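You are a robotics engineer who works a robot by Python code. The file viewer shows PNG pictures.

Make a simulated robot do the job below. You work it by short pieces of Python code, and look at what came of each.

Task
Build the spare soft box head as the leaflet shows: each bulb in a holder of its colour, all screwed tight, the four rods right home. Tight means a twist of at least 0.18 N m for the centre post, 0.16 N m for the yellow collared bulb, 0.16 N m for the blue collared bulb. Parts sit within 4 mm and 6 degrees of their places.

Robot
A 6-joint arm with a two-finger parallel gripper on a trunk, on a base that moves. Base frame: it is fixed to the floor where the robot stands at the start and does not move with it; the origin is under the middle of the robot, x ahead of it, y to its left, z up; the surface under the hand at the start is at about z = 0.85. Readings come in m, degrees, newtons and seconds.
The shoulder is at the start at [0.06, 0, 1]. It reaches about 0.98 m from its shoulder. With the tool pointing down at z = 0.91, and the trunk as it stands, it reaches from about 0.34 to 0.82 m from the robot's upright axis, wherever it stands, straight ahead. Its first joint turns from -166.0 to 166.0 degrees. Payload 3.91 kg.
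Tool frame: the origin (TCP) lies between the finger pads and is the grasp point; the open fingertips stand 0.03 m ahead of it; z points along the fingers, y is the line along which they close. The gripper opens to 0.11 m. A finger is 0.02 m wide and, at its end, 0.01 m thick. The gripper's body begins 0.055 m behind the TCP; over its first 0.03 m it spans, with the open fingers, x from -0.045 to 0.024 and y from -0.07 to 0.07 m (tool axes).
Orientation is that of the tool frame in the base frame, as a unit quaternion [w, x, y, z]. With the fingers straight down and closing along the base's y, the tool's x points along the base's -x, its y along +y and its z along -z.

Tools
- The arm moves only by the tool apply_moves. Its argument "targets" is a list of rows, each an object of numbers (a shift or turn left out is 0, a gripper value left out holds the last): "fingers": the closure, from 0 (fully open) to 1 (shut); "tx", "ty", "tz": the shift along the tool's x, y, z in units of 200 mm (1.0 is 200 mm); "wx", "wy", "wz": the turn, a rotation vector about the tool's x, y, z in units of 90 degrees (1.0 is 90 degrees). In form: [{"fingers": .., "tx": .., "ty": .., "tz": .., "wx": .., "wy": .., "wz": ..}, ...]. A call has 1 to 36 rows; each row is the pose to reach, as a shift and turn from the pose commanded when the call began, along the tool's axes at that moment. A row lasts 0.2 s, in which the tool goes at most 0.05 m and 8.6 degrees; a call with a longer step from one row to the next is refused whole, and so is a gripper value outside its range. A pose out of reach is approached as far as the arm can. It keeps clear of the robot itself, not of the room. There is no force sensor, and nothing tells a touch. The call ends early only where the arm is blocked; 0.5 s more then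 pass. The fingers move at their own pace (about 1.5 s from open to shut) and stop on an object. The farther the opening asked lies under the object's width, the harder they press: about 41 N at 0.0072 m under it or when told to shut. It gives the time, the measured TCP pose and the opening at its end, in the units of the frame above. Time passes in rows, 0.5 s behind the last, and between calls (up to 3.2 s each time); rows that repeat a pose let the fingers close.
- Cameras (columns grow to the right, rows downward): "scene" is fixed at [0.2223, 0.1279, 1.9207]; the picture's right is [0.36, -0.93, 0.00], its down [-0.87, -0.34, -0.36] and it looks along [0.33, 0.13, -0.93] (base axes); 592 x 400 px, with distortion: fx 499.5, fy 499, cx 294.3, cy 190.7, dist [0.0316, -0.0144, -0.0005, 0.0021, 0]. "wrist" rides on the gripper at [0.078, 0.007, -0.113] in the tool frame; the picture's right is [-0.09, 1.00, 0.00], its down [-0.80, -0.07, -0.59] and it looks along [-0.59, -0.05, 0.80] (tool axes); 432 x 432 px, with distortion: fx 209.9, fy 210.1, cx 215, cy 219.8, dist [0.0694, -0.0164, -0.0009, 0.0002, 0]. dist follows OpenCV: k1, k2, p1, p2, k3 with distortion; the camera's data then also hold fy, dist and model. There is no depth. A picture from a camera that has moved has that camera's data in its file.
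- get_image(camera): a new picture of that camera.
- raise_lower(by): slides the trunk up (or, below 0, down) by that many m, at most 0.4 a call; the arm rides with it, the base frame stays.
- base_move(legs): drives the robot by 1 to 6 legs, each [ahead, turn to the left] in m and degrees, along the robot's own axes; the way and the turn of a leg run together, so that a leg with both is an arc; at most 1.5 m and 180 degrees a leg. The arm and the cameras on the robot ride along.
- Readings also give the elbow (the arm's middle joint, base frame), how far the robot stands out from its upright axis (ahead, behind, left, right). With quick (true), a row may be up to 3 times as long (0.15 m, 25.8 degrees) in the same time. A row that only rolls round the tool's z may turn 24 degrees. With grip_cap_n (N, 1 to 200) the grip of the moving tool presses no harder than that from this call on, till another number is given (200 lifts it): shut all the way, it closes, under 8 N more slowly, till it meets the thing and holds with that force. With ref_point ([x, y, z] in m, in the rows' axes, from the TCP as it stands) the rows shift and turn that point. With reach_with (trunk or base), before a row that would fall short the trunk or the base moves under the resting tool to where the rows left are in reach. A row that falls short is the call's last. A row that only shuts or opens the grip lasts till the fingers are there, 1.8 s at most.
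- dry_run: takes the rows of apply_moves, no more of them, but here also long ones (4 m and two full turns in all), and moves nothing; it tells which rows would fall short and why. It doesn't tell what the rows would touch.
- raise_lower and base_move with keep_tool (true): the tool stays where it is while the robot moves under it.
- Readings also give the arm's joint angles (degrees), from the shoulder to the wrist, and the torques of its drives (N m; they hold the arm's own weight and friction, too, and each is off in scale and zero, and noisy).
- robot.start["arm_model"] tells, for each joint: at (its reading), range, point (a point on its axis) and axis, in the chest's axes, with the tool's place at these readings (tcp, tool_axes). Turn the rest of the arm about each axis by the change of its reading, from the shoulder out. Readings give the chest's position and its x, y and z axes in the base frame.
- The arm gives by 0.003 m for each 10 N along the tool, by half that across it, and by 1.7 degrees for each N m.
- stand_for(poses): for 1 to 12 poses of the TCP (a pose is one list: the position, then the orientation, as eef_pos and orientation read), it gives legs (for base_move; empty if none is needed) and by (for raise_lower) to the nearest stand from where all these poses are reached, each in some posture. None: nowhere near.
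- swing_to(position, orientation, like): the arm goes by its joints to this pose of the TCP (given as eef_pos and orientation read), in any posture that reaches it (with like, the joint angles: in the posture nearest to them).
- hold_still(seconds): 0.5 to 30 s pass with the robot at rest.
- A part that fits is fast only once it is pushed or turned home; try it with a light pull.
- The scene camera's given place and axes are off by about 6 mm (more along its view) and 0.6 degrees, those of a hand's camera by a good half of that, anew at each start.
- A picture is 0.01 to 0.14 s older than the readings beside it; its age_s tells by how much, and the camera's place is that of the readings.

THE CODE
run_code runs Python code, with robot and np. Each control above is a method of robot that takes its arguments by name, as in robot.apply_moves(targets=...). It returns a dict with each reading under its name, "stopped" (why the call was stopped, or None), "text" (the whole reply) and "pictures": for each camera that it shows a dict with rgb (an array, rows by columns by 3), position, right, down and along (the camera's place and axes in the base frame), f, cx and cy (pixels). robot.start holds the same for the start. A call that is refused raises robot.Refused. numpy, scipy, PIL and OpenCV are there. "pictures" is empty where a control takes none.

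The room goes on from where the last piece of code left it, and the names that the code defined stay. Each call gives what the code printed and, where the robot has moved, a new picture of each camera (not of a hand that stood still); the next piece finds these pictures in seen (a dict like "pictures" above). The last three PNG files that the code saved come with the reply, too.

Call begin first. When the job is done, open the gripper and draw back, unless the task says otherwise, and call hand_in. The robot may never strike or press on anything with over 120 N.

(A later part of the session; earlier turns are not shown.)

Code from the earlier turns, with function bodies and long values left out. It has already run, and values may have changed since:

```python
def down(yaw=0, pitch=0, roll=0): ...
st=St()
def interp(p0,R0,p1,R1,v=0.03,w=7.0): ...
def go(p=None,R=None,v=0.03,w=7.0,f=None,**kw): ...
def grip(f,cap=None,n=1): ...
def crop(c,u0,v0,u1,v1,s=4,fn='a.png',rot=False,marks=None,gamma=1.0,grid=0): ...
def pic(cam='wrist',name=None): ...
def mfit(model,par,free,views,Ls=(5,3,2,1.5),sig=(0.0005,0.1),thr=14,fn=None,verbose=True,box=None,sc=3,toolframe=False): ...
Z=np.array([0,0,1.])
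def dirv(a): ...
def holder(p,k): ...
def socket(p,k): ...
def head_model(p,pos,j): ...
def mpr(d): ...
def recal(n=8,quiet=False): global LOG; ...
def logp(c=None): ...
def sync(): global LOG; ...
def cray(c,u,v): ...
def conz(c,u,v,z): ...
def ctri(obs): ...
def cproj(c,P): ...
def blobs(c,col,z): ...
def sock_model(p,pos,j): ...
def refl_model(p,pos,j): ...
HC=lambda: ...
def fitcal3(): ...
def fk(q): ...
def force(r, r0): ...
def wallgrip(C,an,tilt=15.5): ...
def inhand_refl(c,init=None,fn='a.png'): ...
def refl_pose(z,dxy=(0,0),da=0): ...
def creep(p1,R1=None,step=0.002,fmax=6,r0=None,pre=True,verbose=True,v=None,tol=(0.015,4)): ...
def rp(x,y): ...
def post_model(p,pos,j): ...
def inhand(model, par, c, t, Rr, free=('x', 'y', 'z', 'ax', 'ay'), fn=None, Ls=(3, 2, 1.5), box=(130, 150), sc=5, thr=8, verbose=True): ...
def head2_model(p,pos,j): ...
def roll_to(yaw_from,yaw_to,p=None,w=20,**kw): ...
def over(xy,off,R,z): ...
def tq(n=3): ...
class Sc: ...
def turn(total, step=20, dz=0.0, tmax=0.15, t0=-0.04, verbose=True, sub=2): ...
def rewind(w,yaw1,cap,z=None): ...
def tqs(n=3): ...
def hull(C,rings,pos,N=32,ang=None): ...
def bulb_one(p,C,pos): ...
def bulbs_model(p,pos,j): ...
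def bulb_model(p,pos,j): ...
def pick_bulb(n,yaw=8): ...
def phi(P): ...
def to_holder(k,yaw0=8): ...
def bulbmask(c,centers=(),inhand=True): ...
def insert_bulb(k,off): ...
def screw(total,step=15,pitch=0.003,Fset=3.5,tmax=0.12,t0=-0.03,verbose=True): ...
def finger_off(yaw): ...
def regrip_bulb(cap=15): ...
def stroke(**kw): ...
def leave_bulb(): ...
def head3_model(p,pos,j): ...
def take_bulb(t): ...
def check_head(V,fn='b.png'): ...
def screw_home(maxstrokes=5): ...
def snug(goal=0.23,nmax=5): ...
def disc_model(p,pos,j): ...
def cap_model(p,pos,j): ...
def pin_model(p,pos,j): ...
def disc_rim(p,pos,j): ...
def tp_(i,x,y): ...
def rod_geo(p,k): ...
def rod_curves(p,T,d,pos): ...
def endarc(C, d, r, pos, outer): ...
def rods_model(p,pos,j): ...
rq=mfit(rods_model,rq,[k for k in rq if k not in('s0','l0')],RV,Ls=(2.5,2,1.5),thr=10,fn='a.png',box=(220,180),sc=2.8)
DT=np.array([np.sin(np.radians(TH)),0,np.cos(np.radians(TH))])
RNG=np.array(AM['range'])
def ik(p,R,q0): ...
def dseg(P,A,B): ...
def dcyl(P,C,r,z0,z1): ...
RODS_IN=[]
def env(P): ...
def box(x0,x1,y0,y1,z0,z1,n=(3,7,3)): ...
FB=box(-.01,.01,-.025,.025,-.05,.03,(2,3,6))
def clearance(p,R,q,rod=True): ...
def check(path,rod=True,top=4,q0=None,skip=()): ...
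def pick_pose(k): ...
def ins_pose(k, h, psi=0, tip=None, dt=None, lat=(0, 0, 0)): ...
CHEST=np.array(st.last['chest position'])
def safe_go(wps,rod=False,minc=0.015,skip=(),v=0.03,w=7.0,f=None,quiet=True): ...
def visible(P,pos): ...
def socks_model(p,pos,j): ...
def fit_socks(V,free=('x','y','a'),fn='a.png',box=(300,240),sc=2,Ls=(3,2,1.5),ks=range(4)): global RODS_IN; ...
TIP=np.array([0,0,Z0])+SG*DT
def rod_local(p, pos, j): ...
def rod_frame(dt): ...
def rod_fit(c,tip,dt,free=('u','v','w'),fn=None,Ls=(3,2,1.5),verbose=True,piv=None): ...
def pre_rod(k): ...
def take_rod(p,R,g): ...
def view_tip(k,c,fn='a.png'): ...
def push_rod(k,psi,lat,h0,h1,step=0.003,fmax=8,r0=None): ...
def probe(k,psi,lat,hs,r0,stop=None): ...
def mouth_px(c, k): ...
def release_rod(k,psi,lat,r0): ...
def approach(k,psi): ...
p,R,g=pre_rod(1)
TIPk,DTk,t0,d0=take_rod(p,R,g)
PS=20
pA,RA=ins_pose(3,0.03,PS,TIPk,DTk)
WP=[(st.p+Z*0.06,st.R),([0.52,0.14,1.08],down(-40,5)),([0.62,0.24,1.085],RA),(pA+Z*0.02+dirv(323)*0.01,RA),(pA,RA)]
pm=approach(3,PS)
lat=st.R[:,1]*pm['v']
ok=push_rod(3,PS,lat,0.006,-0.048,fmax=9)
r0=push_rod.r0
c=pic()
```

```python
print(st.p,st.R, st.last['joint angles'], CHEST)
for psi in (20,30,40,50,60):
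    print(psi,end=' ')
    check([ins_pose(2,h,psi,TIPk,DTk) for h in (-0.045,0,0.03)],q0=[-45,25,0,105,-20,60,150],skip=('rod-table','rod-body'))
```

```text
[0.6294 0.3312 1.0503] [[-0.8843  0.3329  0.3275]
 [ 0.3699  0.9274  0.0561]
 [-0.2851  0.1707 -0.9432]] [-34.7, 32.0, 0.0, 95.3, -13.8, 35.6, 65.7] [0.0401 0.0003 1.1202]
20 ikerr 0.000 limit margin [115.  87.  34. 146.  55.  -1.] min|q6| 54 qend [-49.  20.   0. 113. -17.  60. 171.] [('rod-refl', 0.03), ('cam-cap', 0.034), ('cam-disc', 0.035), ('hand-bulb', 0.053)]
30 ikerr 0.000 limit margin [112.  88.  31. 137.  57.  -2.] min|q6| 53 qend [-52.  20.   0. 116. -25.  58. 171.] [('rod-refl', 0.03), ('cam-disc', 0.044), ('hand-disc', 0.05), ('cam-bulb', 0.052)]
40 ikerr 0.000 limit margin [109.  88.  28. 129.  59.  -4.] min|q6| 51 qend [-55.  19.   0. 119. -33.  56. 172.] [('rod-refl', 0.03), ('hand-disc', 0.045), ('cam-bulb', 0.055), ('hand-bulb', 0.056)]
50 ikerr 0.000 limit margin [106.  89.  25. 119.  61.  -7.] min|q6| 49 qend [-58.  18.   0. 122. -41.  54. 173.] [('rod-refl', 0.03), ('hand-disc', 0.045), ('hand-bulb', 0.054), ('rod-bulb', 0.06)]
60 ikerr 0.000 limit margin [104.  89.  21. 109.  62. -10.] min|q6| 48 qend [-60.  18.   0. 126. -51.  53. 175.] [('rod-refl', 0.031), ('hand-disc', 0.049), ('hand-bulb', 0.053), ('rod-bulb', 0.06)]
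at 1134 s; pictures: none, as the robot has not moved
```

```python
CH0=CHEST.copy()
for ch in ([0.0,0,1.12],[0.0,0,1.0],[-0.04,0,1.0],[-0.04,0,1.06],[0.0,0,0.96]):
    CHEST=np.array(ch)
    print(ch)
    for psi in (0,15,25,35):
        print('  ',psi,end=' ')
        check([ins_pose(2,h,psi,TIPk,DTk) for h in (0.03,0,-0.045)],q0=[-45,25,0,105,-20,60,150],skip=('rod-table','rod-body','rod-refl'))
CHEST=CH0.copy()
print('neg')
for psi in (-20,-30,-40,-50):
    print('  ',psi,end=' ')
    check([ins_pose(2,h,psi,TIPk,DTk) for h in (0.03,0,-0.045)],q0=[-40,25,0,105,20,60,-170],skip=('rod-table','rod-body','rod-refl'))
print(RNG)
```

```text
[0.0, 0, 1.12]
   0 ikerr 0.000 limit margin [123.  83.  42. 160.  50.   2.] min|q6| 60 qend [-41.  35.   0. 100.  -4.  60. 170.] [('cam-cap', 0.017), ('cam-disc', 0.036), ('hand-bulb', 0.056), ('rod-bulb', 0.06)]
   15 ikerr 0.000 limit margin [119.  84.  40. 149.  53.   2.] min|q6| 57 qend [-45.  34.   0. 102. -15.  57. 170.] [('cam-cap', 0.026), ('cam-disc', 0.035), ('hand-bulb', 0.053), ('cam-bulb', 0.058)]
   25 ikerr 0.000 limit margin [116.  85.  37. 141.  55.   2.] min|q6| 55 qend [-48.  33.   0. 105. -23.  55. 170.] [('cam-disc', 0.039), ('cam-cap', 0.045), ('hand-bulb', 0.053), ('hand-disc', 0.053)]
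   35 ikerr 0.000 limit margin [114.  86.  34. 133.  58.   1.] min|q6| 53 qend [-50.  32.   0. 108. -31.  53. 171.] [('hand-disc', 0.047), ('cam-disc', 0.052), ('cam-bulb', 0.053), ('hand-bulb', 0.055)]
[0.0, 0, 1.0]
   0 ikerr 0.000 limit margin [123.  92.  51. 160.  33.   3.] min|q6| 75 qend [-41.  26.   0.  94.  -3.  75. 169.] [('cam-cap', 0.017), ('cam-disc', 0.036), ('rod-forearm', 0.044), ('hand-bulb', 0.056)]
   15 ikerr 0.000 limit margin [119.  93.  49. 151.  37.   6.] min|q6| 72 qend [-45.  25.   0.  96. -13.  72. 166.] [('cam-cap', 0.026), ('cam-disc', 0.035), ('hand-bulb', 0.053), ('rod-forearm', 0.054)]
   25 ikerr 0.000 limit margin [116.  95.  46. 144.  39.   8.] min|q6| 69 qend [-48.  23.   0.  99. -20.  69. 164.] [('cam-disc', 0.039), ('cam-cap', 0.045), ('hand-bulb', 0.053), ('hand-disc', 0.053)]
   35 ikerr 0.000 limit margin [114.  96.  43. 137.  42.  10.] min|q6| 66 qend [-50.  22.   0. 102. -27.  66. 162.] [('hand-disc', 0.047), ('cam-disc', 0.052), ('cam-bulb', 0.053), ('hand-bulb', 0.055)]
[-0.04, 0, 1.0]
   0 ikerr 0.000 limit margin [126.  88.  58. 160.  32.   5.] min|q6| 78 qend [-38.  30.   0.  87.  -4.  78. 167.] [('cam-cap', 0.017), ('cam-disc', 0.036), ('rod-forearm', 0.042), ('hand-bulb', 0.056)]
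   15 ikerr 0.000 limit margin [122.  90.  55. 150.  35.  10.] min|q6| 74 qend [-42.  28.   0.  90. -14.  74. 162.] [('cam-cap', 0.026), ('cam-disc', 0.035), ('hand-bulb', 0.053), ('rod-forearm', 0.055)]
   25 ikerr 0.000 limit margin [120.  91.  52. 144.  39.  12.] min|q6| 71 qend [-44.  27.   0.  93. -20.  71. 160.] [('cam-disc', 0.039), ('cam-cap', 0.045), ('hand-bulb', 0.053), ('hand-disc', 0.053)]
   35 ikerr 0.000 limit margin [117.  92.  48. 137.  43.  13.] min|q6| 67 qend [-47.  26.   0.  97. -27.  67. 159.] [('hand-disc', 0.047), ('cam-disc', 0.052), ('cam-bulb', 0.053), ('hand-bulb', 0.055)]
[-0.04, 0, 1.06]
   0 ikerr 0.000 limit margin [126.  84.  53. 160.  40.   5.] min|q6| 70 qend [-38.  34.   0.  91.  -4.  70. 167.] [('cam-cap', 0.017), ('cam-disc', 0.036), ('hand-bulb', 0.056), ('rod-forearm', 0.058)]
   15 ikerr 0.000 limit margin [122.  86.  49. 150.  44.   8.] min|q6| 66 qend [-42.  32.   0.  94. -14.  66. 164.] [('cam-cap', 0.026), ('cam-disc', 0.035), ('hand-bulb', 0.053), ('cam-bulb', 0.058)]
   25 ikerr 0.000 limit margin [120.  87.  46. 143.  47.   9.] min|q6| 63 qend [-44.  31.   0.  97. -21.  63. 163.] [('cam-disc', 0.039), ('cam-cap', 0.045), ('hand-bulb', 0.053), ('hand-disc', 0.053)]
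   35 ikerr 0.000 limit margin [117.  88.  43. 135.  50.   9.] min|q6| 60 qend [-47.  30.   0. 100. -29.  60. 163.] [('hand-disc', 0.047), ('cam-disc', 0.052), ('cam-bulb', 0.053), ('hand-bulb', 0.055)]
[0.0, 0, 0.96]
   0 ikerr 0.000 limit margin [123.  94.  56. 161.  28.   3.] min|q6| 81 qend [-41.  24.   0.  90.  -3.  81. 169.] [('cam-cap', 0.017), ('rod-forearm', 0.032), ('cam-disc', 0.036), ('upper-table', 0.037)]
   15 ikerr 0.000 limit margin [119.  96.  53. 151.  31.   8.] min|q6| 77 qend [-45.  22.   0.  93. -13.  77. 164.] [('cam-cap', 0.026), ('cam-disc', 0.035), ('upper-table', 0.037), ('rod-forearm', 0.044)]
   25 ikerr 0.000 limit margin [116.  97.  50. 145.  34.  10.] min|q6| 75 qend [-48.  21.   0.  96. -19.  75. 162.] [('upper-table', 0.037), ('cam-disc', 0.039), ('cam-cap', 0.045), ('hand-bulb', 0.053)]
   35 ikerr 0.000 limit margin [114.  96.  47. 138.  37.  12.] min|q6| 71 qend [-50.  20.   0.  99. -26.  71. 160.] [('upper-table', 0.037), ('hand-disc', 0.047), ('cam-disc', 0.052), ('cam-bulb', 0.053)]
neg
   -20 ikerr 0.000 limit margin [127.  85.  37. 152.  50. -15.] min|q6| 59 qend [ -37.   33.    0.  105.   12.   59. -187.] [('cam-disc', 0.038), ('cam-cap', 0.044), ('hand-bulb', 0.053), ('cam-bulb', 0.054)]
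   -30 ikerr 0.000 limit margin [130.  85.  37. 145.  50. -14.] min|q6| 60 qend [ -34.   33.    0.  106.   19.   60. -186.] [('hand-disc', 0.05), ('cam-disc', 0.051), ('cam-bulb', 0.053), ('hand-bulb', 0.054)]
   -40 ikerr 0.000 limit margin [132.  85.  35. 138.  50. -14.] min|q6| 60 qend [ -32.   33.    0.  107.   26.   60. -186.] [('hand-disc', 0.045), ('hand-bulb', 0.056), ('cam-bulb', 0.059), ('rod-bulb', 0.06)]
   -50 ikerr 0.000 limit margin [135.  85.  33. 131.  50. -14.] min|q6| 60 qend [ -29.   33.    0.  109.   33.   60. -186.] [('hand-disc', 0.044), ('hand-bulb', 0.054), ('rod-bulb', 0.06), ('fing-refl', 0.064)]
[[-164.  164.]
 [ -84.  118.]
 [   0.    0.]
 [   2.  147.]
 [-164.  164.]
 [-115.  115.]
 [-172.  172.]]
at 1134 s; pictures: none, as the robot has not moved
```

```python
p1=st.p-st.R[:,2]*0.02
p2=p1+np.array([-0.06,-0.09,0.01])
WP=[(p1,st.R),(p2,st.R),(np.array([0.50,0.13,1.10]),down(-20,0))]
path=[];p0,R0=st.p,st.R
for p,R in WP: path+=interp(p0,R0,p,R,0.01,5); p0,R0=p,R
check(path,rod=False,top=6)
```

```text
ikerr 0.000 limit margin [129.  87.  28. 150.  64. 106.] min|q6| 31 qend [-18.  10.   0. 119.   0.  51.  38.] [('fing-rod3', 0.027), ('hand-rod3', 0.062), ('fing-bulb', 0.075), ('fing-disc', 0.081), ('cam-cap', 0.091), ('hand-cap', 0.092)]
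at 1134 s; pictures: none, as the robot has not moved
```

```python
safe_go(WP)
go(np.array([0.50,0.10,1.16]),quiet=True)
r=robot.base_move(legs=[[-0.04,0]]); print(r['text'])
r=robot.raise_lower(by=-0.12); print(r['text'])
st.last=r; sync(); CHEST=np.array(st.last['chest position']); print(CHEST, st.p)
```

```text
clock: 1138.6
eef_pos: [0.4617, 0.098, 1.1604]
orientation: [-0.002, 0.171, 0.985, 0.002]
grip_width: 0.0233
joint angles: [-13.5, 5.1, 0.0, 114.4, 0.4, 60.5, 33.1]
joint torques: [0.55, -12.57, -0.8, -6.89, -0.04, -0.24, -0.04]
elbow: [0.1323, 0.018, 1.5143]
trunk travel left (down, up): [-0.545, 0.065]
robot x, y, heading: [-0.0003, 0.0011, -0.1]
stands out: [0.513, 0.26, 0.263, 0.263]
chest position: [0.0003, -0.0014, 1.119]
chest axes: [[1.0, 0.0, 0.0003], [0.0, 1.0, 0.0], [-0.0003, 0.0, 1.0]]
clock: 1140.7
eef_pos: [0.4629, 0.0976, 1.0418]
orientation: [-0.002, 0.171, 0.985, 0.002]
grip_width: 0.0233
joint angles: [-13.5, 5.1, 0.0, 114.3, 0.4, 60.6, 33.1]
joint torques: [0.62, -12.3, -0.86, -6.5, -0.01, -0.28, -0.08]
elbow: [0.1323, 0.018, 1.3954]
trunk travel left (down, up): [-0.425, 0.185]
robot x, y, heading: [-0.0, 0.0011, -0.1]
stands out: [0.513, 0.26, 0.263, 0.263]
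chest position: [0.0018, -0.0008, 1.0]
chest axes: [[1.0, 0.0, -0.0002], [0.0, 1.0, 0.0], [0.0002, 0.0, 1.0]]
[ 0.0018 -0.0008  1.    ] [0.4629 0.0976 1.0418]
at 1141 s; pictures: scene, wrist
```

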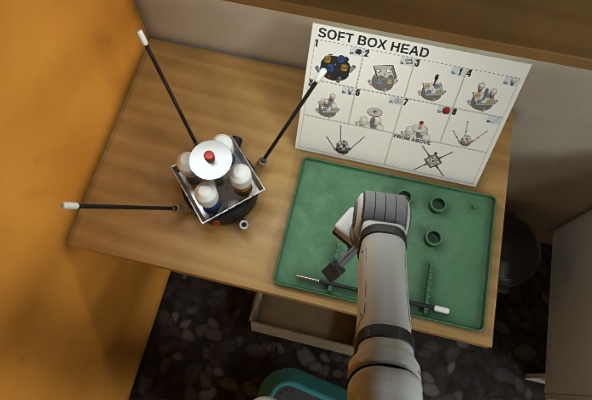

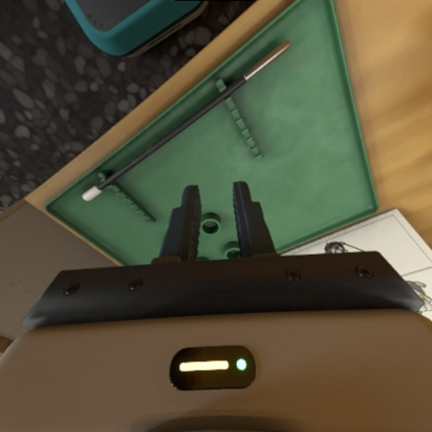

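```python
p,R=pick_pose(0); print(p)
check([(p+Z*0.10,down(-40,-10)),(p+Z*0.06,R),(p,R)],rod=False,top=5)
p,R,g=pre_rod(0)
```

```text
[0.435  0.0556 0.8845]
ikerr 0.000 limit margin [152.  92.  19. 113.  50. 132.] min|q6| 58 qend [ 12.  26.   0. 128.  51.  59.  29.] [('fing-table', 0.003), ('hand-table', 0.039), ('wrist-table', 0.073), ('upper-table', 0.077), ('wj-table', 0.106)]
recal 3 [ 0.3  0.5 -2.3] [ 0.11 -0.06  0.1 ]
{'u': (np.float64(0.0004), np.float64(0.3)), 'v': (np.float64(-0.0002), np.float64(0.26)), 'az': (np.float64(-0.09), np.float64(0.28))} n [33] rms 0.3
grip point in tool [-0.015  -0.0011  0.0357] wanted [-0.0156  0.      0.0361]
at 1145 s; pictures: scene, wrist, a.png
```

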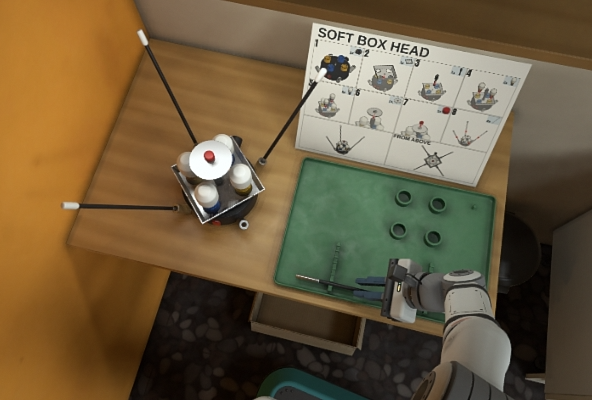

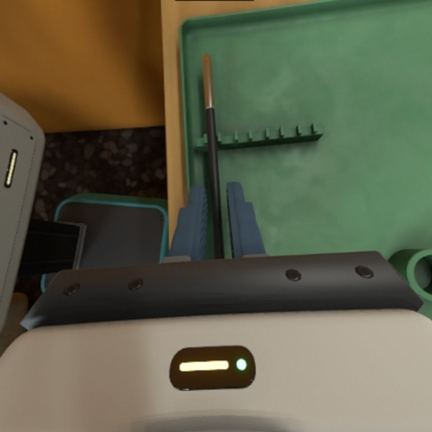

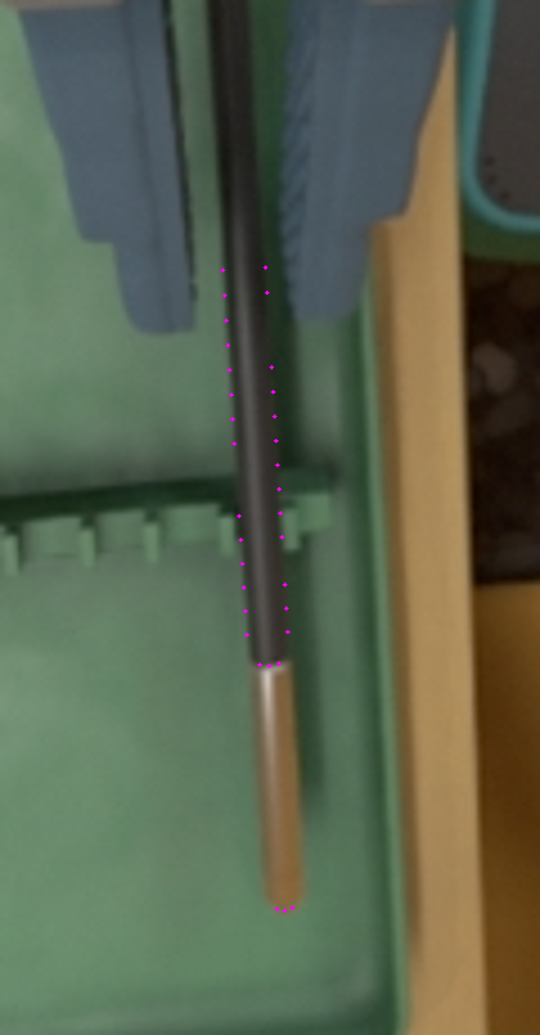

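```python
c=pic()
crop(c,150,20,290,280,5,'a.png')
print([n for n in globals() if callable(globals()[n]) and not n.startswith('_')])
print(FB.min(0),FB.max(0), rod_geo(rq,0))
```

```text
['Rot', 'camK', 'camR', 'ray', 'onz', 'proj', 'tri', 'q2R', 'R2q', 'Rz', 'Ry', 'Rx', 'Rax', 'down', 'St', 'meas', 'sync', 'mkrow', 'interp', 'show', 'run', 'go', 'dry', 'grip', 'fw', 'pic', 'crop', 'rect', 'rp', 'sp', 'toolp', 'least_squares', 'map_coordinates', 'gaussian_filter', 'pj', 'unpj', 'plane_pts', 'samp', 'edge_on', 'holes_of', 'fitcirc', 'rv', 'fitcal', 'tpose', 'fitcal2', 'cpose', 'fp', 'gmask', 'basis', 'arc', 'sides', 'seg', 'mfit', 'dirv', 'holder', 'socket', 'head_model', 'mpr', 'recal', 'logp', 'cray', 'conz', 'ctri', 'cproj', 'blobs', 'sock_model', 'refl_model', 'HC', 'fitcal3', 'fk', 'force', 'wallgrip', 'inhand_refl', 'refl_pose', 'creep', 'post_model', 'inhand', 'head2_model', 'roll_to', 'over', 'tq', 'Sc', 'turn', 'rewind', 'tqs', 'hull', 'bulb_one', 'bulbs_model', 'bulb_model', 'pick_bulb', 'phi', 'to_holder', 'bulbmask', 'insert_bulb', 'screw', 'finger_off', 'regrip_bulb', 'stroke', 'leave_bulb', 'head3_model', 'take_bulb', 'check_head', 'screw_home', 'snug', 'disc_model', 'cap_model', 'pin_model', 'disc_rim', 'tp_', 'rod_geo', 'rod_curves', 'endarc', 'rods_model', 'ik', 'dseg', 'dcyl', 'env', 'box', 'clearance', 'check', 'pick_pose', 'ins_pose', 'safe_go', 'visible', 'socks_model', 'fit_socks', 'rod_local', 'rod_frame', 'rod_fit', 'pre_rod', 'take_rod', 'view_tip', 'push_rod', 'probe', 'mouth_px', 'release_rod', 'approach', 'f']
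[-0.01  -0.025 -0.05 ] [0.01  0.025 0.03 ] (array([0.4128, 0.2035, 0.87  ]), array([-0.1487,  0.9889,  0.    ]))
at 1145 s; pictures: a.png
```

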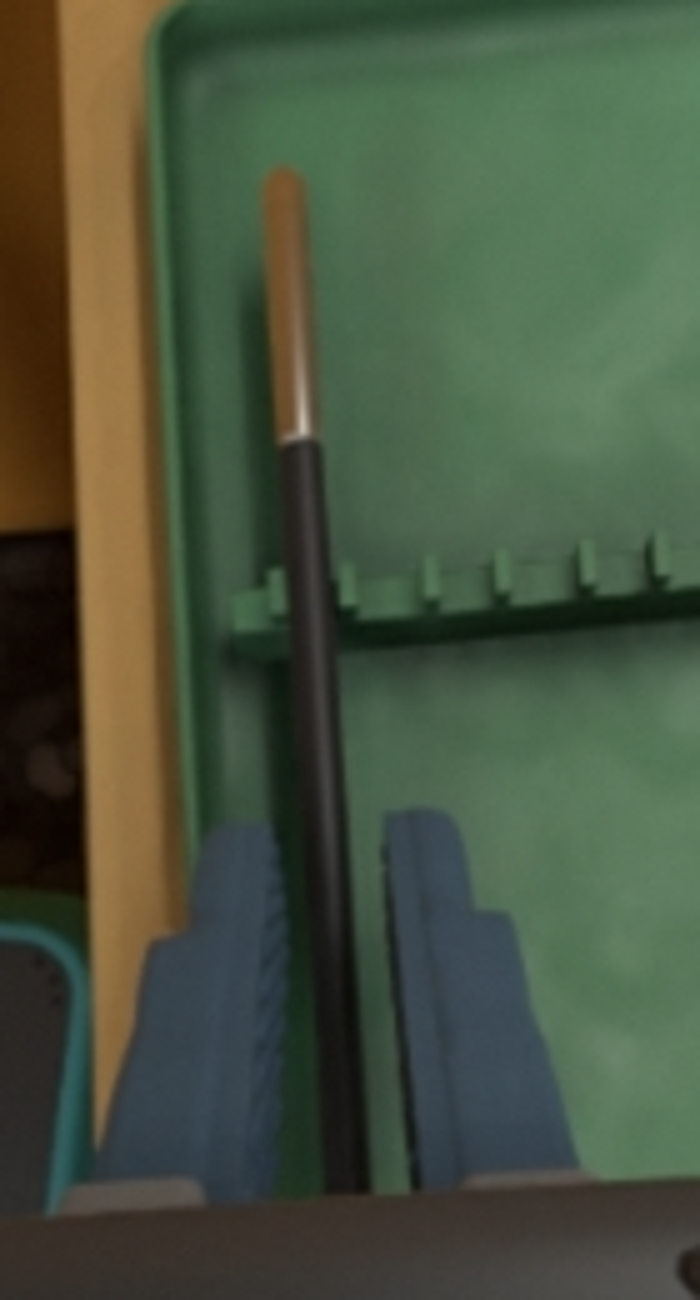

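```python
T,d=rod_geo(rq,0); side=np.cross(Z,d)
for nm,(u,v) in dict(rim_in=(182,640),rim_in2=(198,850),rim_out=(170,640),floor=(215,700),rod=(312,600),rod2=(325,850)).items():
    uv=(150+u/5-0.5,20+v/5-0.5)
    for z in (0.853,0.86,0.865,0.87):
        try: P=conz(c,uv,z)
        except TypeError: P=conz(c,uv[0],uv[1],z)
        print(nm,z,np.round((P-T)@side,4),np.round((P-T)@d,3),end=' | ')
    print()
print(st.last['grip_width'])
```

```text
rim_in 0.853 0.0254 -0.072 | rim_in 0.86 0.0242 -0.076 | rim_in 0.865 0.0234 -0.078 | rim_in 0.87 0.0225 -0.081 | 
rim_in2 0.853 0.0243 -0.113 | rim_in2 0.86 0.0231 -0.115 | rim_in2 0.865 0.0223 -0.116 | rim_in2 0.87 0.0215 -0.118 | 
rim_out 0.853 0.0277 -0.072 | rim_out 0.86 0.0264 -0.076 | rim_out 0.865 0.0255 -0.078 | rim_out 0.87 0.0245 -0.081 | 
floor 0.853 0.0198 -0.084 | floor 0.86 0.0188 -0.087 | floor 0.865 0.0181 -0.09 | floor 0.87 0.0174 -0.092 | 
rod 0.853 0.0007 -0.066 | rod 0.86 0.0004 -0.07 | rod 0.865 0.0002 -0.073 | rod 0.87 0.0 -0.076 | 
rod2 0.853 0.0011 -0.114 | rod2 0.86 0.0009 -0.116 | rod2 0.865 0.0007 -0.118 | rod2 0.87 0.0005 -0.119 | 
0.0144
at 1145 s; pictures: none, as the robot has not moved
```

```python
TIPk,DTk,t0,d0=take_rod(p,R,g)
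print(st.last['grip_width'], TIP, DT)
```

```text
{'u': (np.float64(-0.001), np.float64(0.3)), 'v': (np.float64(0.0015), np.float64(0.24)), 'az': (np.float64(-0.01), np.float64(0.25))} n [29] rms 0.28
t 1149.1 p [0.4334 0.0564 0.8849] err mm [-0.8  0.9 -0.1] rot [ 0.03 -0.07  0.11] w 0.0065 q [12.5, 25.3, 0.0, 128.3, 50.6, 58.7, 28.9] tq [0.34, -16.7, -0.83, -3.95, 0.29, 0.5, 0.0] 
F [-0.5881 -0.2465 -0.2868]
F [-0.5389  0.5841 -1.4732]
{'v': (np.float64(-0.0012), np.float64(0.28)), 'az': (np.float64(-0.1), np.float64(0.29)), 'ay': (np.float64(0.06), np.float64(0.13))} n [34] rms 0.29
tip before [0.0944 0.0015 0.1156] after [0.0945 0.0001 0.1155] dir [ 0.7078 -0.0018  0.7064]
0.0065 [0.0955 0.     0.116 ] [0.7071 0.     0.7071]
at 1151 s; pictures: scene, wrist, a.png
```

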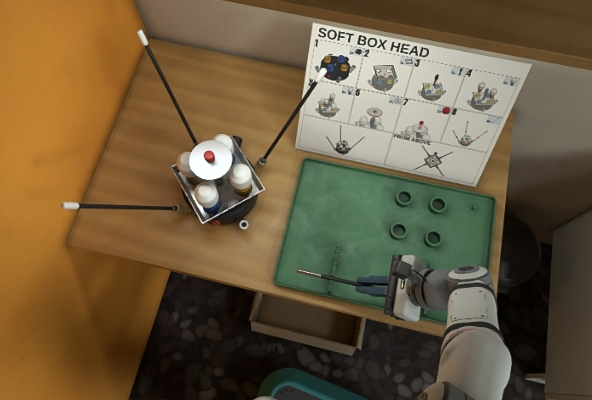

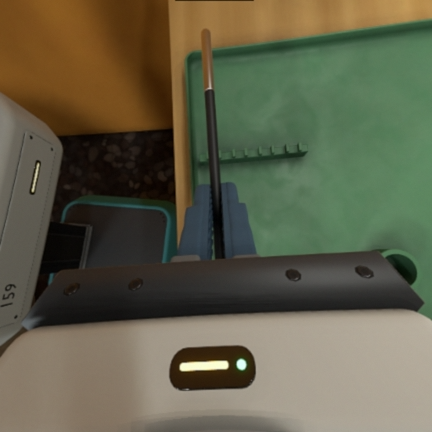

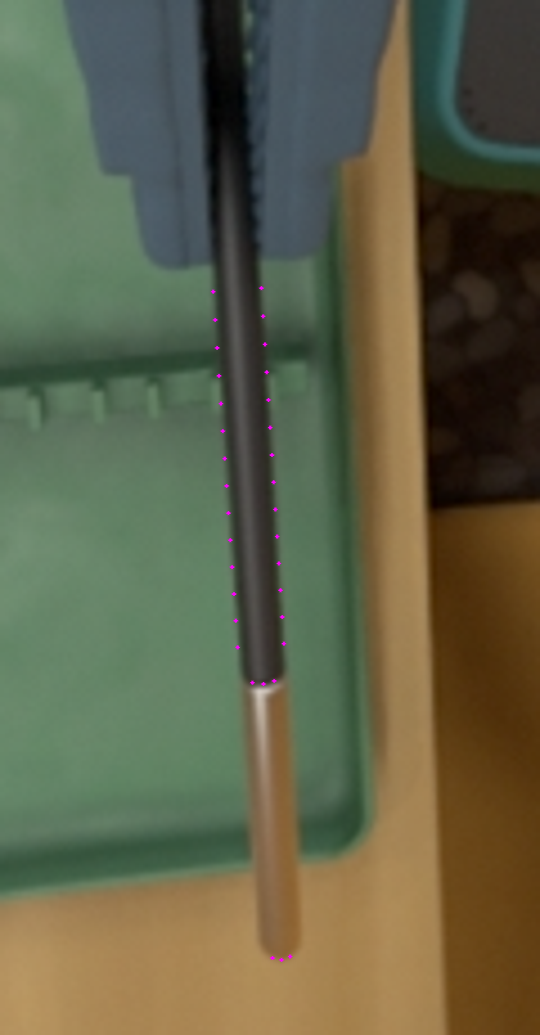

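```python
PS=30
pA,RA=ins_pose(2,0.03,PS,TIPk,DTk); print(pA,RA)
WP=[(st.p+Z*0.07,st.R),(np.array([0.42,0.17,1.06]),down(-95,-10)),(pA+np.array([-0.01,-0.05,0.01]),RA),(pA,RA)]
path=[];p0,R0=st.p,st.R
for p,R in WP:
    seg_=interp(p0,R0,p,R,0.02,5); path+=seg_; p0,R0=p,R
    check(path,rod=True,top=6)
q,_=check(path,rod=True,top=6)
pe,Re=ins_pose(2,-0.04,PS,TIPk,DTk)
q,_=check([(pe,Re)],q0=q,top=8)
RODS_IN.append(2)
check([(pe-Re[:,2]*s,Re) for s in (0.03,0.055,0.075)],q0=q,rod=False,top=8)
RODS_IN.remove(2)
```

```text
[0.4146 0.2876 1.059 ] [[ 0.254   0.9517  0.1725]
 [ 0.9157 -0.1792 -0.3597]
 [-0.3114  0.2493 -0.917 ]]
ikerr 0.000 limit margin [152.  95.  21. 118.  44. 128.] min|q6| 66 qend [ 12.  11.   0. 124.  44.  71.  44.] [('fing-table', 0.073), ('upper-table', 0.077), ('rod-table', 0.082), ('rod-forearm', 0.1), ('hand-table', 0.109), ('wrist-table', 0.143)]
ikerr 0.000 limit margin [143.  83.  21. 118.  44.  61.] min|q6| 57 qend [-21.  -0.   0. 118.  11.  58. 111.] [('fing-table', 0.073), ('upper-table', 0.077), ('rod-table', 0.082), ('rod-forearm', 0.1), ('rod-refl', 0.102), ('rod-body', 0.106)]
ikerr 0.000 limit margin [119.  83.  21. 118.  42.  15.] min|q6| 57 qend [-45.   8.   0. 109. -23.  73. 157.] [('rod-forearm', 0.069), ('fing-table', 0.073), ('rod-table', 0.075), ('upper-table', 0.077), ('rod-body', 0.086), ('rod-refl', 0.088)]
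ikerr 0.000 limit margin [115.  83.  21. 118.  41.  12.] min|q6| 57 qend [-49.  14.   0. 103. -22.  74. 160.] [('rod-body', 0.038), ('rod-refl', 0.042), ('rod-bulb', 0.065), ('rod-table', 0.065), ('rod-forearm', 0.065), ('fing-table', 0.073)]
ikerr 0.000 limit margin [115.  83.  21. 118.  41.  12.] min|q6| 57 qend [-49.  14.   0. 103. -22.  74. 160.] [('rod-body', 0.038), ('rod-refl', 0.042), ('rod-bulb', 0.065), ('rod-table', 0.065), ('rod-forearm', 0.065), ('fing-table', 0.073)]
ikerr 0.000 limit margin [115.  96.  46. 141.  47.   9.] min|q6| 68 qend [-49.  22.   0. 101. -23.  68. 163.] [('rod-body', 0.002), ('rod-table', 0.004), ('rod-refl', 0.031), ('cam-disc', 0.049), ('hand-disc', 0.055), ('cam-bulb', 0.057), ('cam-cap', 0.059), ('hand-bulb', 0.059)]
ikerr 0.000 limit margin [112.  97.  49. 142.  36.  10.] min|q6| 73 qend [-52.  20.   0.  93. -21.  79. 161.] [('fing-rod2', 0.002), ('hand-rod2', 0.037), ('hand-disc', 0.069), ('wrist-rod2', 0.072), ('fing-bulb', 0.074), ('cam-disc', 0.075), ('hand-cap', 0.075), ('upper-table', 0.077)]
at 1151 s; pictures: none, as the robot has not moved
```

```python
safe_go(WP,rod=True)
pm=approach(2,PS); print(pm)
```

```text
recal 3 [-0.7  1.4  0.6] [ 0.09  0.21 -0.23]
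t 1157.4 p [0.422  0.2962 1.0376] err mm [ 0.2 -0.9 -0.5] rot [-0.08 -0.34  0.25] w 0.0065 q [-48.7, 16.7, 0.0, 102.2, -22.9, 72.0, 160.9] tq [0.47, -16.44, -0.4, -7.18, -0.43, 0.13, -0.07] 
tip-mouth: along 6.1 lateral [ 1.  -0.8  0. ]
{'v': (np.float64(0.0), np.float64(0.33)), 'az': (np.float64(-0.08), np.float64(0.34)), 'ay': (np.float64(0.05), np.float64(0.13))} n [34] rms 0.45
[ 0.0946 -0.0001  0.1154]
{'d': (np.float64(-0.0051), np.float64(0.27)), 'v': (np.float64(-0.0016), np.float64(0.2))} n [23] rms 0.47
{'d': np.float64(-0.005142631604653011), 'v': np.float64(-0.0016466366006418595)}
at 1157 s; pictures: scene, wrist, a.png
```

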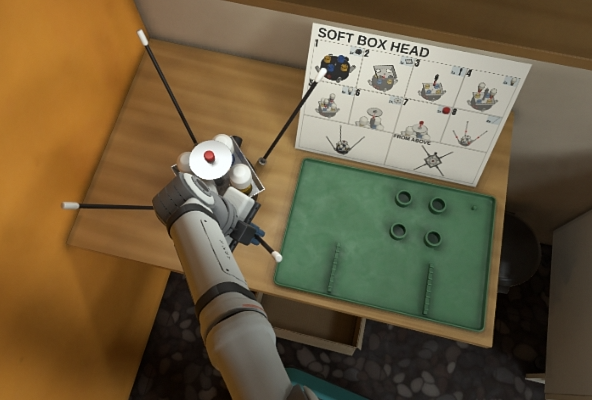

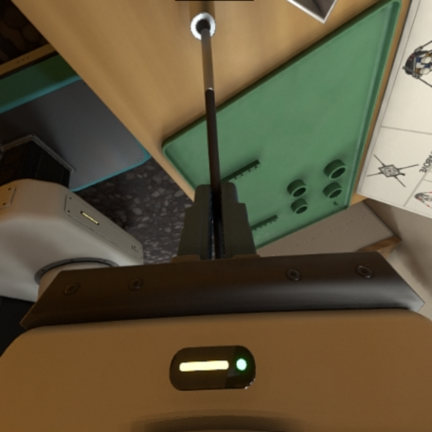

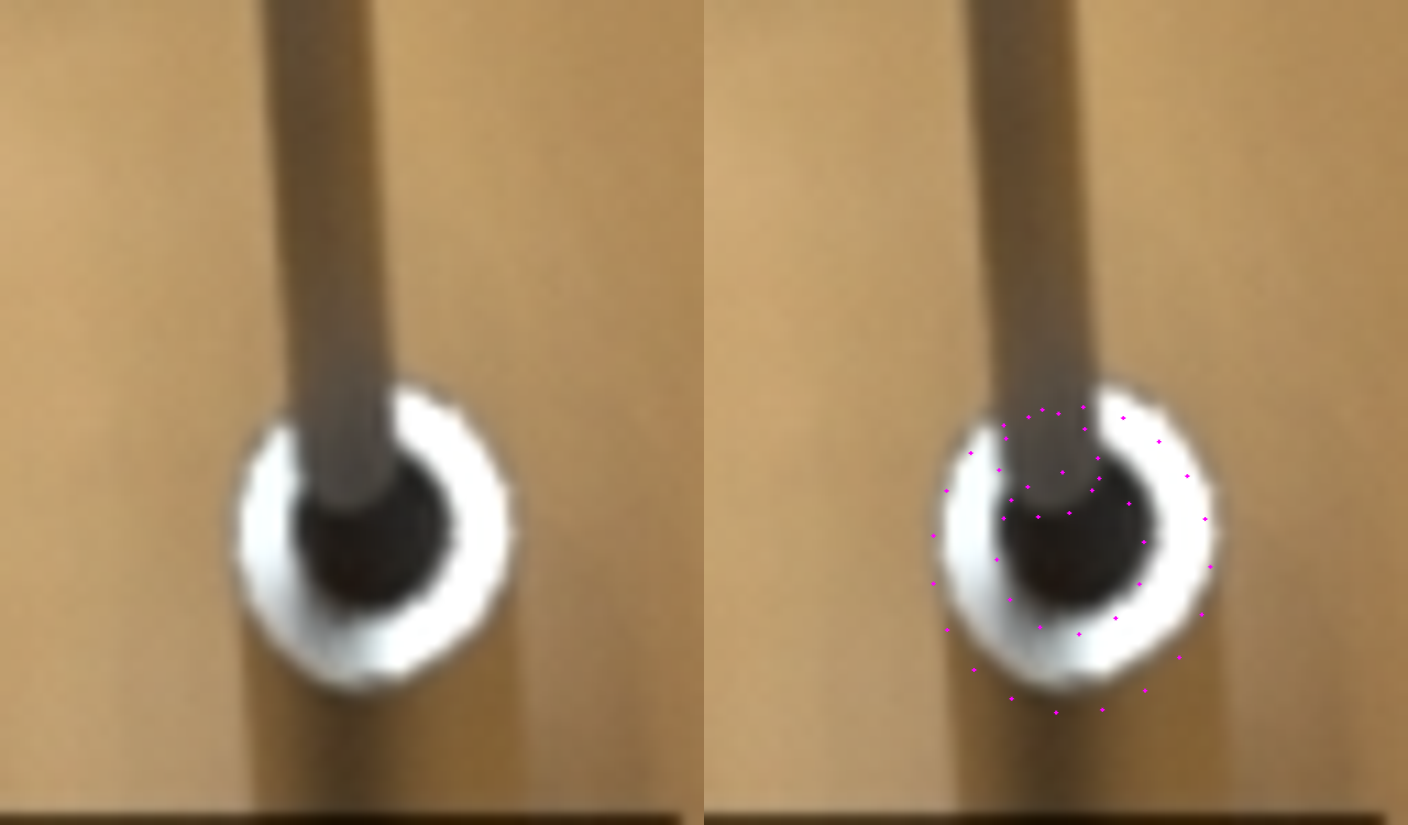

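```python
lat=st.R[:,1]*pm['v']
go(*ins_pose(2,0.006,PS,TIPk,DTk,lat),v=0.002,quiet=True)
ok=push_rod(2,PS,lat,0.006,-0.048,fmax=9)
r0=push_rod.r0
c=pic()
print(ok, mouth_px(c,2))
```

```text
h 3.0 meas 2.3 Fax 0.0 Flat [ 0.  0. -0.] w 0.0065
h 0.0 meas -0.6 Fax 1.0 Flat [0.4 1.3 0.7] w 0.0065
h -3.0 meas -3.1 Fax 0.1 Flat [0.4 1.2 0.7] w 0.0065
h -6.0 meas -6.5 Fax -0.2 Flat [0.7 2.3 1.3] w 0.0065
h -9.0 meas -9.2 Fax -0.5 Flat [-0.2  1.4  0.6] w 0.0065
h -12.0 meas -12.1 Fax 0.6 Flat [0.6 2.6 1.4] w 0.0065
h -15.0 meas -14.4 Fax -0.6 Flat [1.5 2.1 1.5] w 0.0065
h -18.0 meas -17.7 Fax -0.1 Flat [0.5 2.8 1.5] w 0.0065
h -21.0 meas -20.2 Fax 0.1 Flat [0.6 2.8 1.5] w 0.0065
h -24.0 meas -24.1 Fax -0.6 Flat [0.9 3.1 1.7] w 0.0065
h -27.0 meas -26.0 Fax 0.4 Flat [0.5 3.8 1.9] w 0.0065
h -30.0 meas -29.0 Fax -0.5 Flat [1.4 3.  1.8] w 0.0065
h -33.0 meas -31.5 Fax -0.1 Flat [0.6 2.3 1.2] w 0.0065
h -36.0 meas -36.8 Fax -0.8 Flat [-0.3  1.6  0.6] w 0.0065
h -39.0 meas -37.8 Fax 2.2 Flat [0.3 2.  1. ] w 0.0065
h -42.0 meas -37.9 Fax 8.8 Flat [-0.1  2.3  1. ] w 0.0065
h -45.0 meas -38.7 Fax 15.3 Flat [-0.   2.5  1.1] w 0.0065
False 0.03887923497562847
at 1170 s; pictures: scene, wrist
```

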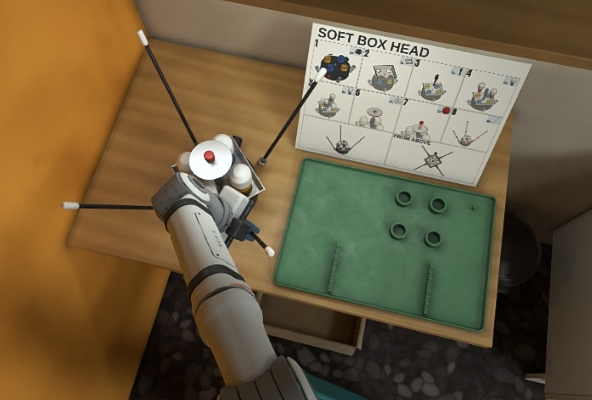

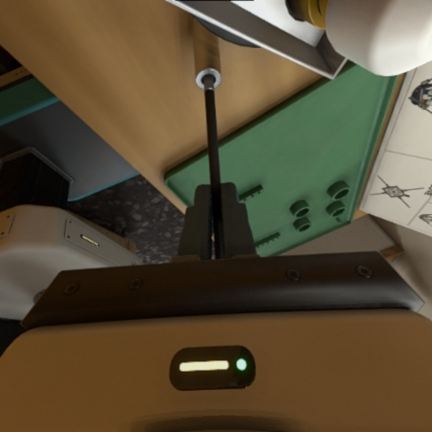

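```python
probe(2,PS,lat,[-0.047,-0.049,-0.0505],r0)
c=pic(); print(mouth_px(c,2)); crop(c,170,30,250,130,8,'a.png')
probe(2,PS,lat,[-0.045,-0.040,-0.038,-0.036,-0.034],r0)
c=pic(); print(mouth_px(c,2)); crop(c,170,30,250,130,8,'b.png')
```

```text
h -47.0 meas -38.8 Fax 20.0 Flat [0.2 2.7 1.3] w 0.0065
h -49.0 meas -37.7 Fax 24.0 Flat [0.2 2.  1. ] w 0.0065
h -50.5 meas -37.8 Fax 29.1 Flat [-0.1  2.7  1.2] w 0.0065
0.03910074801838243
h -45.0 meas -38.5 Fax 14.2 Flat [0.6 1.8 1. ] w 0.0065
h -40.0 meas -38.3 Fax 2.7 Flat [0.4 1.8 1. ] w 0.0065
h -38.0 meas -38.0 Fax -1.7 Flat [1.1 2.5 1.5] w 0.0065
h -36.0 meas -36.3 Fax -0.9 Flat [0.6 2.8 1.5] w 0.0065
h -34.0 meas -34.1 Fax -0.1 Flat [0.4 2.2 1.2] w 0.0065
0.03438168508188539
at 1181 s; pictures: scene, wrist, a.png, b.png
```

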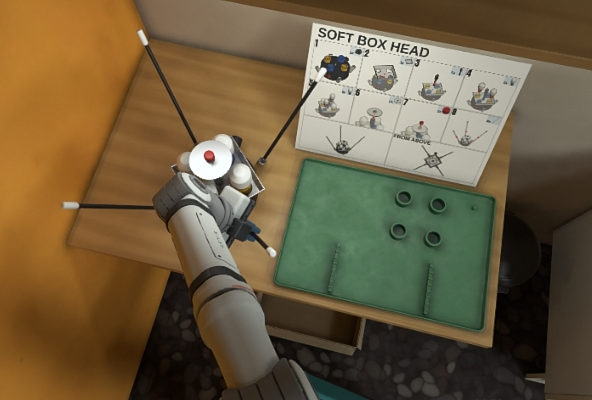

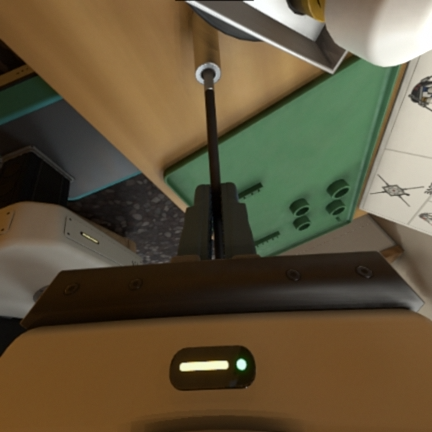

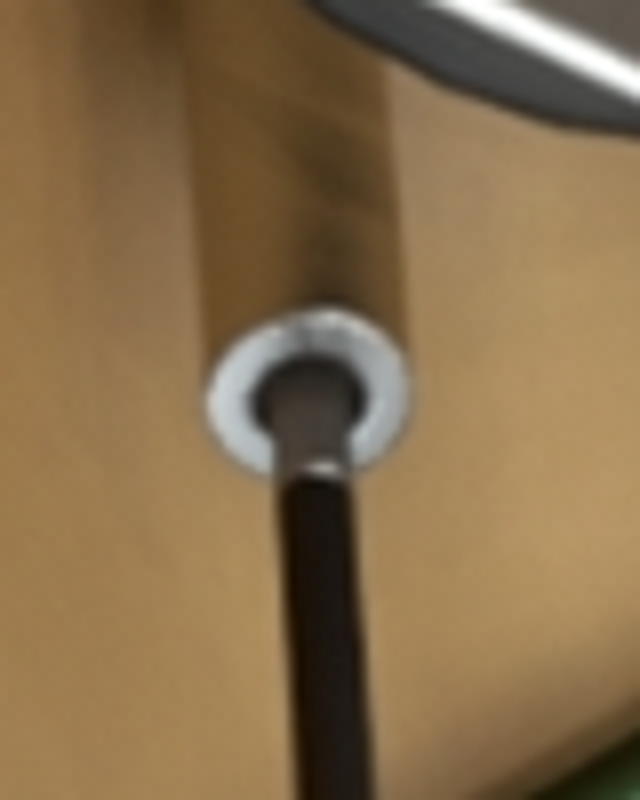

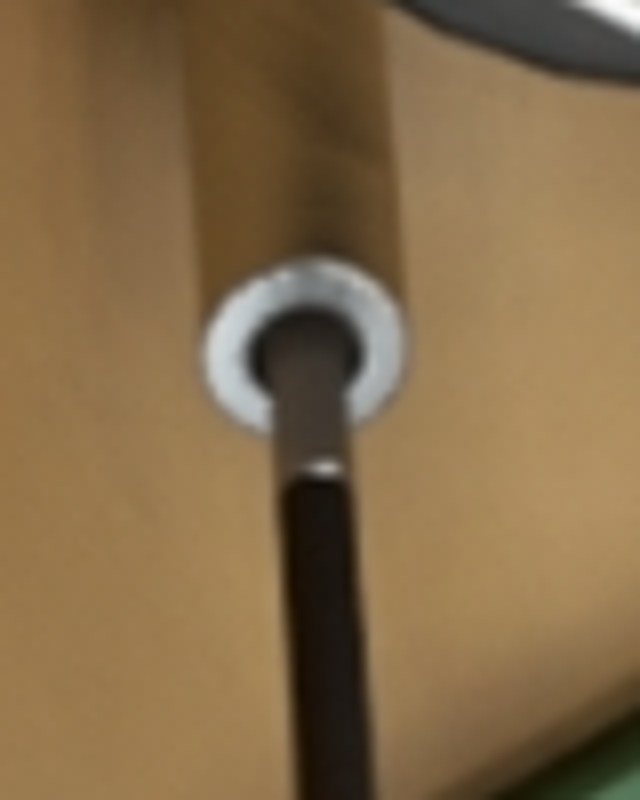

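```python
probe(2,PS,lat,[-0.037,-0.040],r0)
release_rod(2,PS,lat,r0)
print(RODS_IN, st.p)
p1=st.p-st.R[:,2]*0.025
WP=[(p1,st.R),(p1+np.array([-0.02,0.02,0.10]),st.R),(np.array([0.42,0.27,1.24]),down(-80,0)),(np.array([0.45,0.08,1.22]),down(-30,0))]
path=[];p0,R0=st.p,st.R
for p,R in WP:
    path+=interp(p0,R0,p,R,0.01,5); p0,R0=p,R
    check(path[2:],rod=False,top=6)
```

```text
h -37.0 meas -37.8 Fax -0.9 Flat [1.3 3.1 1.8] w 0.0065
h -40.0 meas -38.3 Fax 3.6 Flat [1.8 3.1 2. ] w 0.0065
h -43.0 meas -37.6 Fax 10.6 Flat [0.1 2.6 1.2] w 0.0065
h -39.5 meas -37.6 Fax 2.9 Flat [1.1 2.4 1.5] w 0.0065
t 1187.3 p [0.4349 0.3136 0.9975] err mm [ 1.  -1.7 -0.7] rot [-0.22 -0.35  0.08] w 0.0233 q [-49.0, 21.9, 0.0, 101.3, -23.6, 68.2, 163.1] tq [0.44, -18.23, -0.91, -6.8, -0.35, -0.02, -0.04] 
[0, 1, 3, 2] [0.4244 0.3351 1.0486]
ikerr 0.000 limit margin [112.  98.  55. 143.  35.  11.] min|q6| 80 qend [-52.  20.   0.  92. -21.  80. 161.] [('fing-rod2', 0.037), ('hand-rod2', 0.073), ('upper-table', 0.077), ('fing-bulb', 0.079), ('fing-disc', 0.083), ('hand-cap', 0.099)]
ikerr 0.000 limit margin [109.  98.  55. 143.  20.  11.] min|q6| 80 qend [-55.  18.   0.  79. -20.  95. 159.] [('fing-rod2', 0.037), ('hand-rod2', 0.073), ('upper-table', 0.077), ('fing-bulb', 0.079), ('fing-disc', 0.083), ('hand-cap', 0.099)]
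ikerr 0.000 limit margin [109.  90.  55. 143.  20.  11.] min|q6| 80 qend [-37.   6.   0.  82.   0.  92. 117.] [('fing-rod2', 0.037), ('hand-rod2', 0.073), ('upper-table', 0.077), ('fing-bulb', 0.079), ('fing-disc', 0.083), ('hand-cap', 0.099)]
ikerr 0.000 limit margin [109.  82.  53. 143.  20.  11.] min|q6| 80 qend [-12.  -2.   0.  94.   0.  88.  42.] [('fing-rod2', 0.037), ('hand-rod2', 0.073), ('upper-table', 0.077), ('fing-bulb', 0.079), ('fing-disc', 0.083), ('hand-cap', 0.099)]
at 1189 s; pictures: scene, wrist
```

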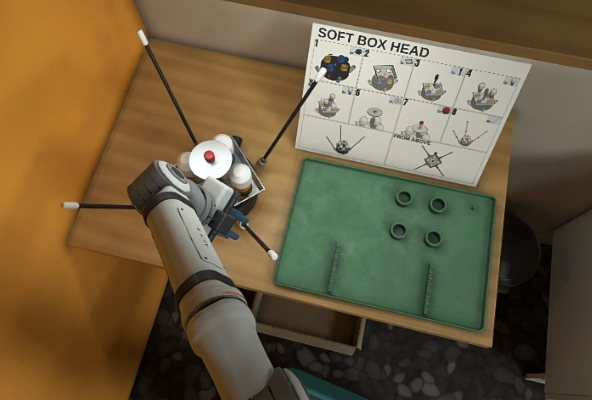

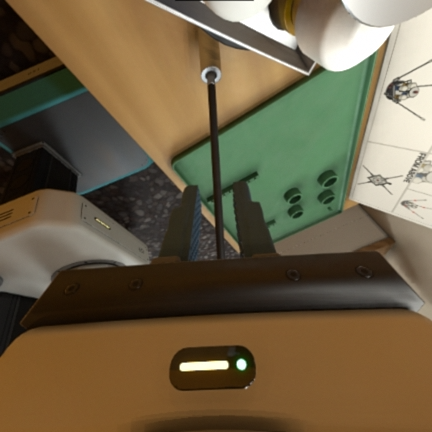

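```python
safe_go(WP[:2]); cA=pic()
safe_go(WP[2:3]); cB=pic()
safe_go(WP[3:]); cC=pic()
from PIL import Image
Image.fromarray(np.hstack([cA['rgb'],cB['rgb'],cC['rgb']])).save('a.png')
s=pic('scene'); crop(s,50,15,350,290,4,'b.png')
```

```text
at 1194 s; pictures: scene, wrist, a.png, b.png
```

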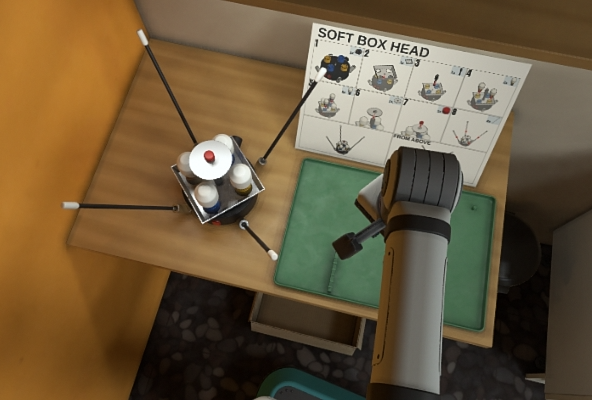

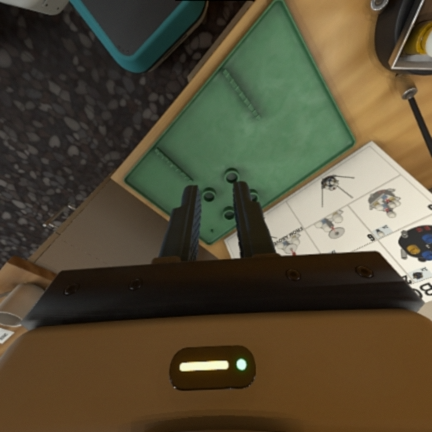

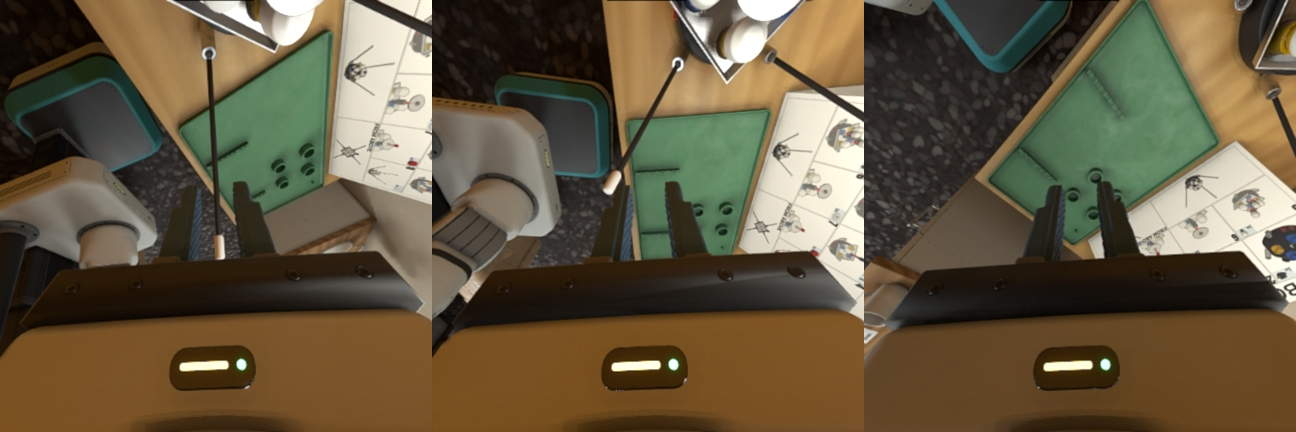

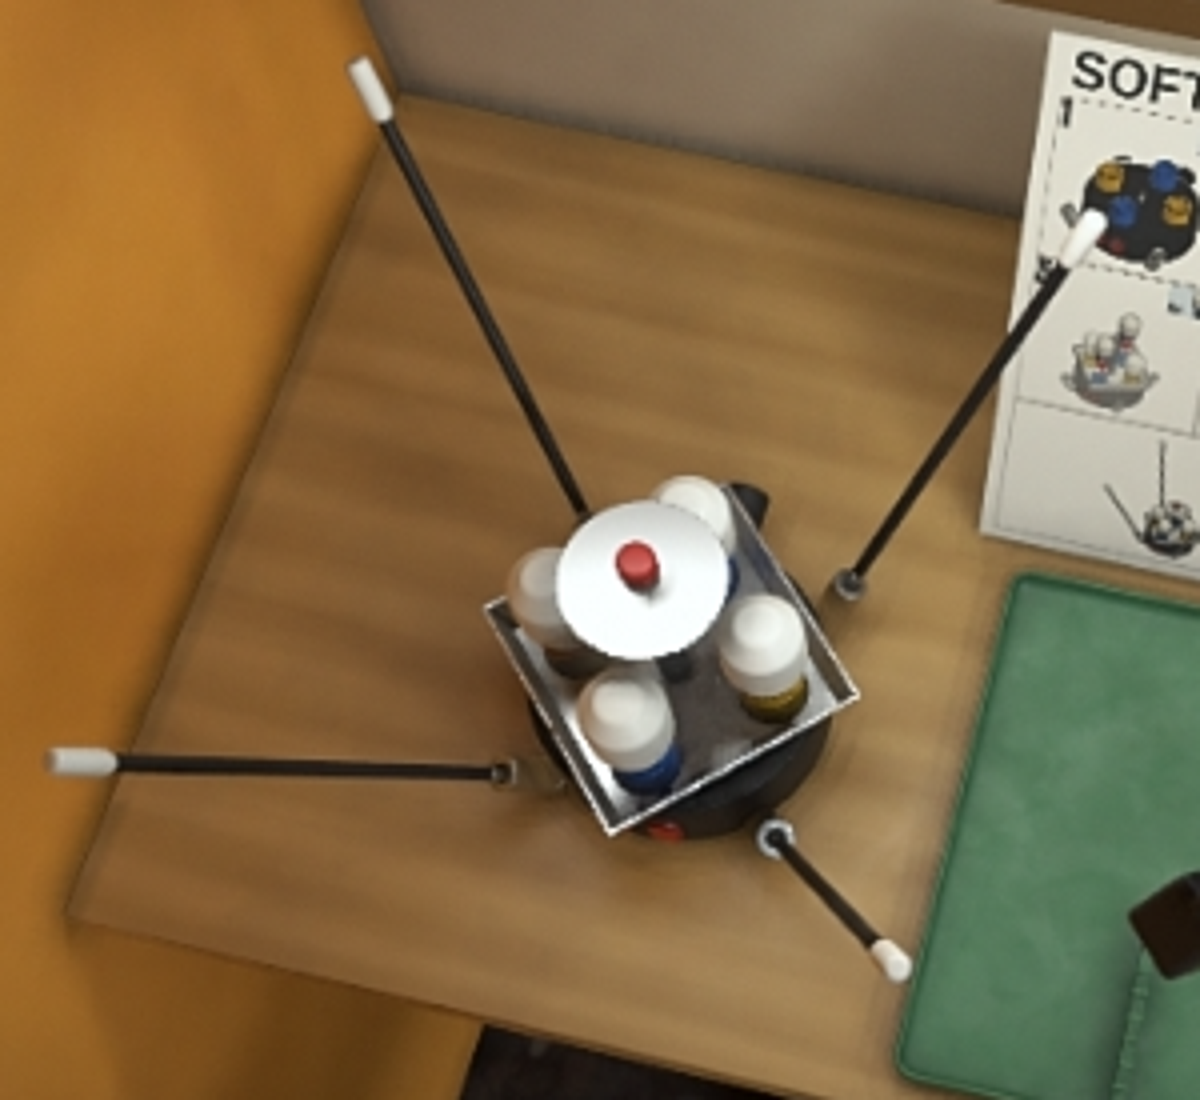

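```python
grip(0.0)
WP=[(np.array([0.52,0.12,1.12]),down(-70,-45)),(np.array([0.53,0.20,1.00]),down(-82,-88))]
path=[];p0,R0=st.p,st.R
for p,R in WP:
    path+=interp(p0,R0,p,R,0.02,5); p0,R0=p,R
    q,m=check(path,rod=False,top=6)
if m>0.04:
    safe_go(WP,minc=0.04)
    c=pic(); crop(c,60,0,370,260,4,'a.png')
```

```text
t 1195.2 p [0.4503 0.0789 1.2203] err mm [ 0.3 -1.1  0.3] rot [-0.28 -0.16  0.34] w 0.1099 q [-11.6, -1.6, 0.0, 93.5, -0.2, 88.1, 41.3] tq [0.43, -10.69, -0.65, -7.3, -0.07, -0.19, 0.01] 
ikerr 0.000 limit margin [154.  84.  51. 123.  25. 113.] min|q6| 88 qend [ 2. 17.  0. 96. 41. 88. 59.] [('wj-shelf', 0.067), ('upper-table', 0.077), ('fore-shelf', 0.082), ('wrist-shelf', 0.086), ('hand-shelf', 0.135), ('fing-rod2', 0.137)]
ikerr 0.000 limit margin [154.  82.  36.  82.  22. 113.] min|q6| 86 qend [  0.  36.   0. 111.  82.  93.  32.] [('wj-shelf', 0.067), ('upper-table', 0.077), ('fore-shelf', 0.082), ('wj-table', 0.084), ('wrist-shelf', 0.086), ('fing-rod2', 0.092)]
at 1199 s; pictures: scene, wrist, a.png
```

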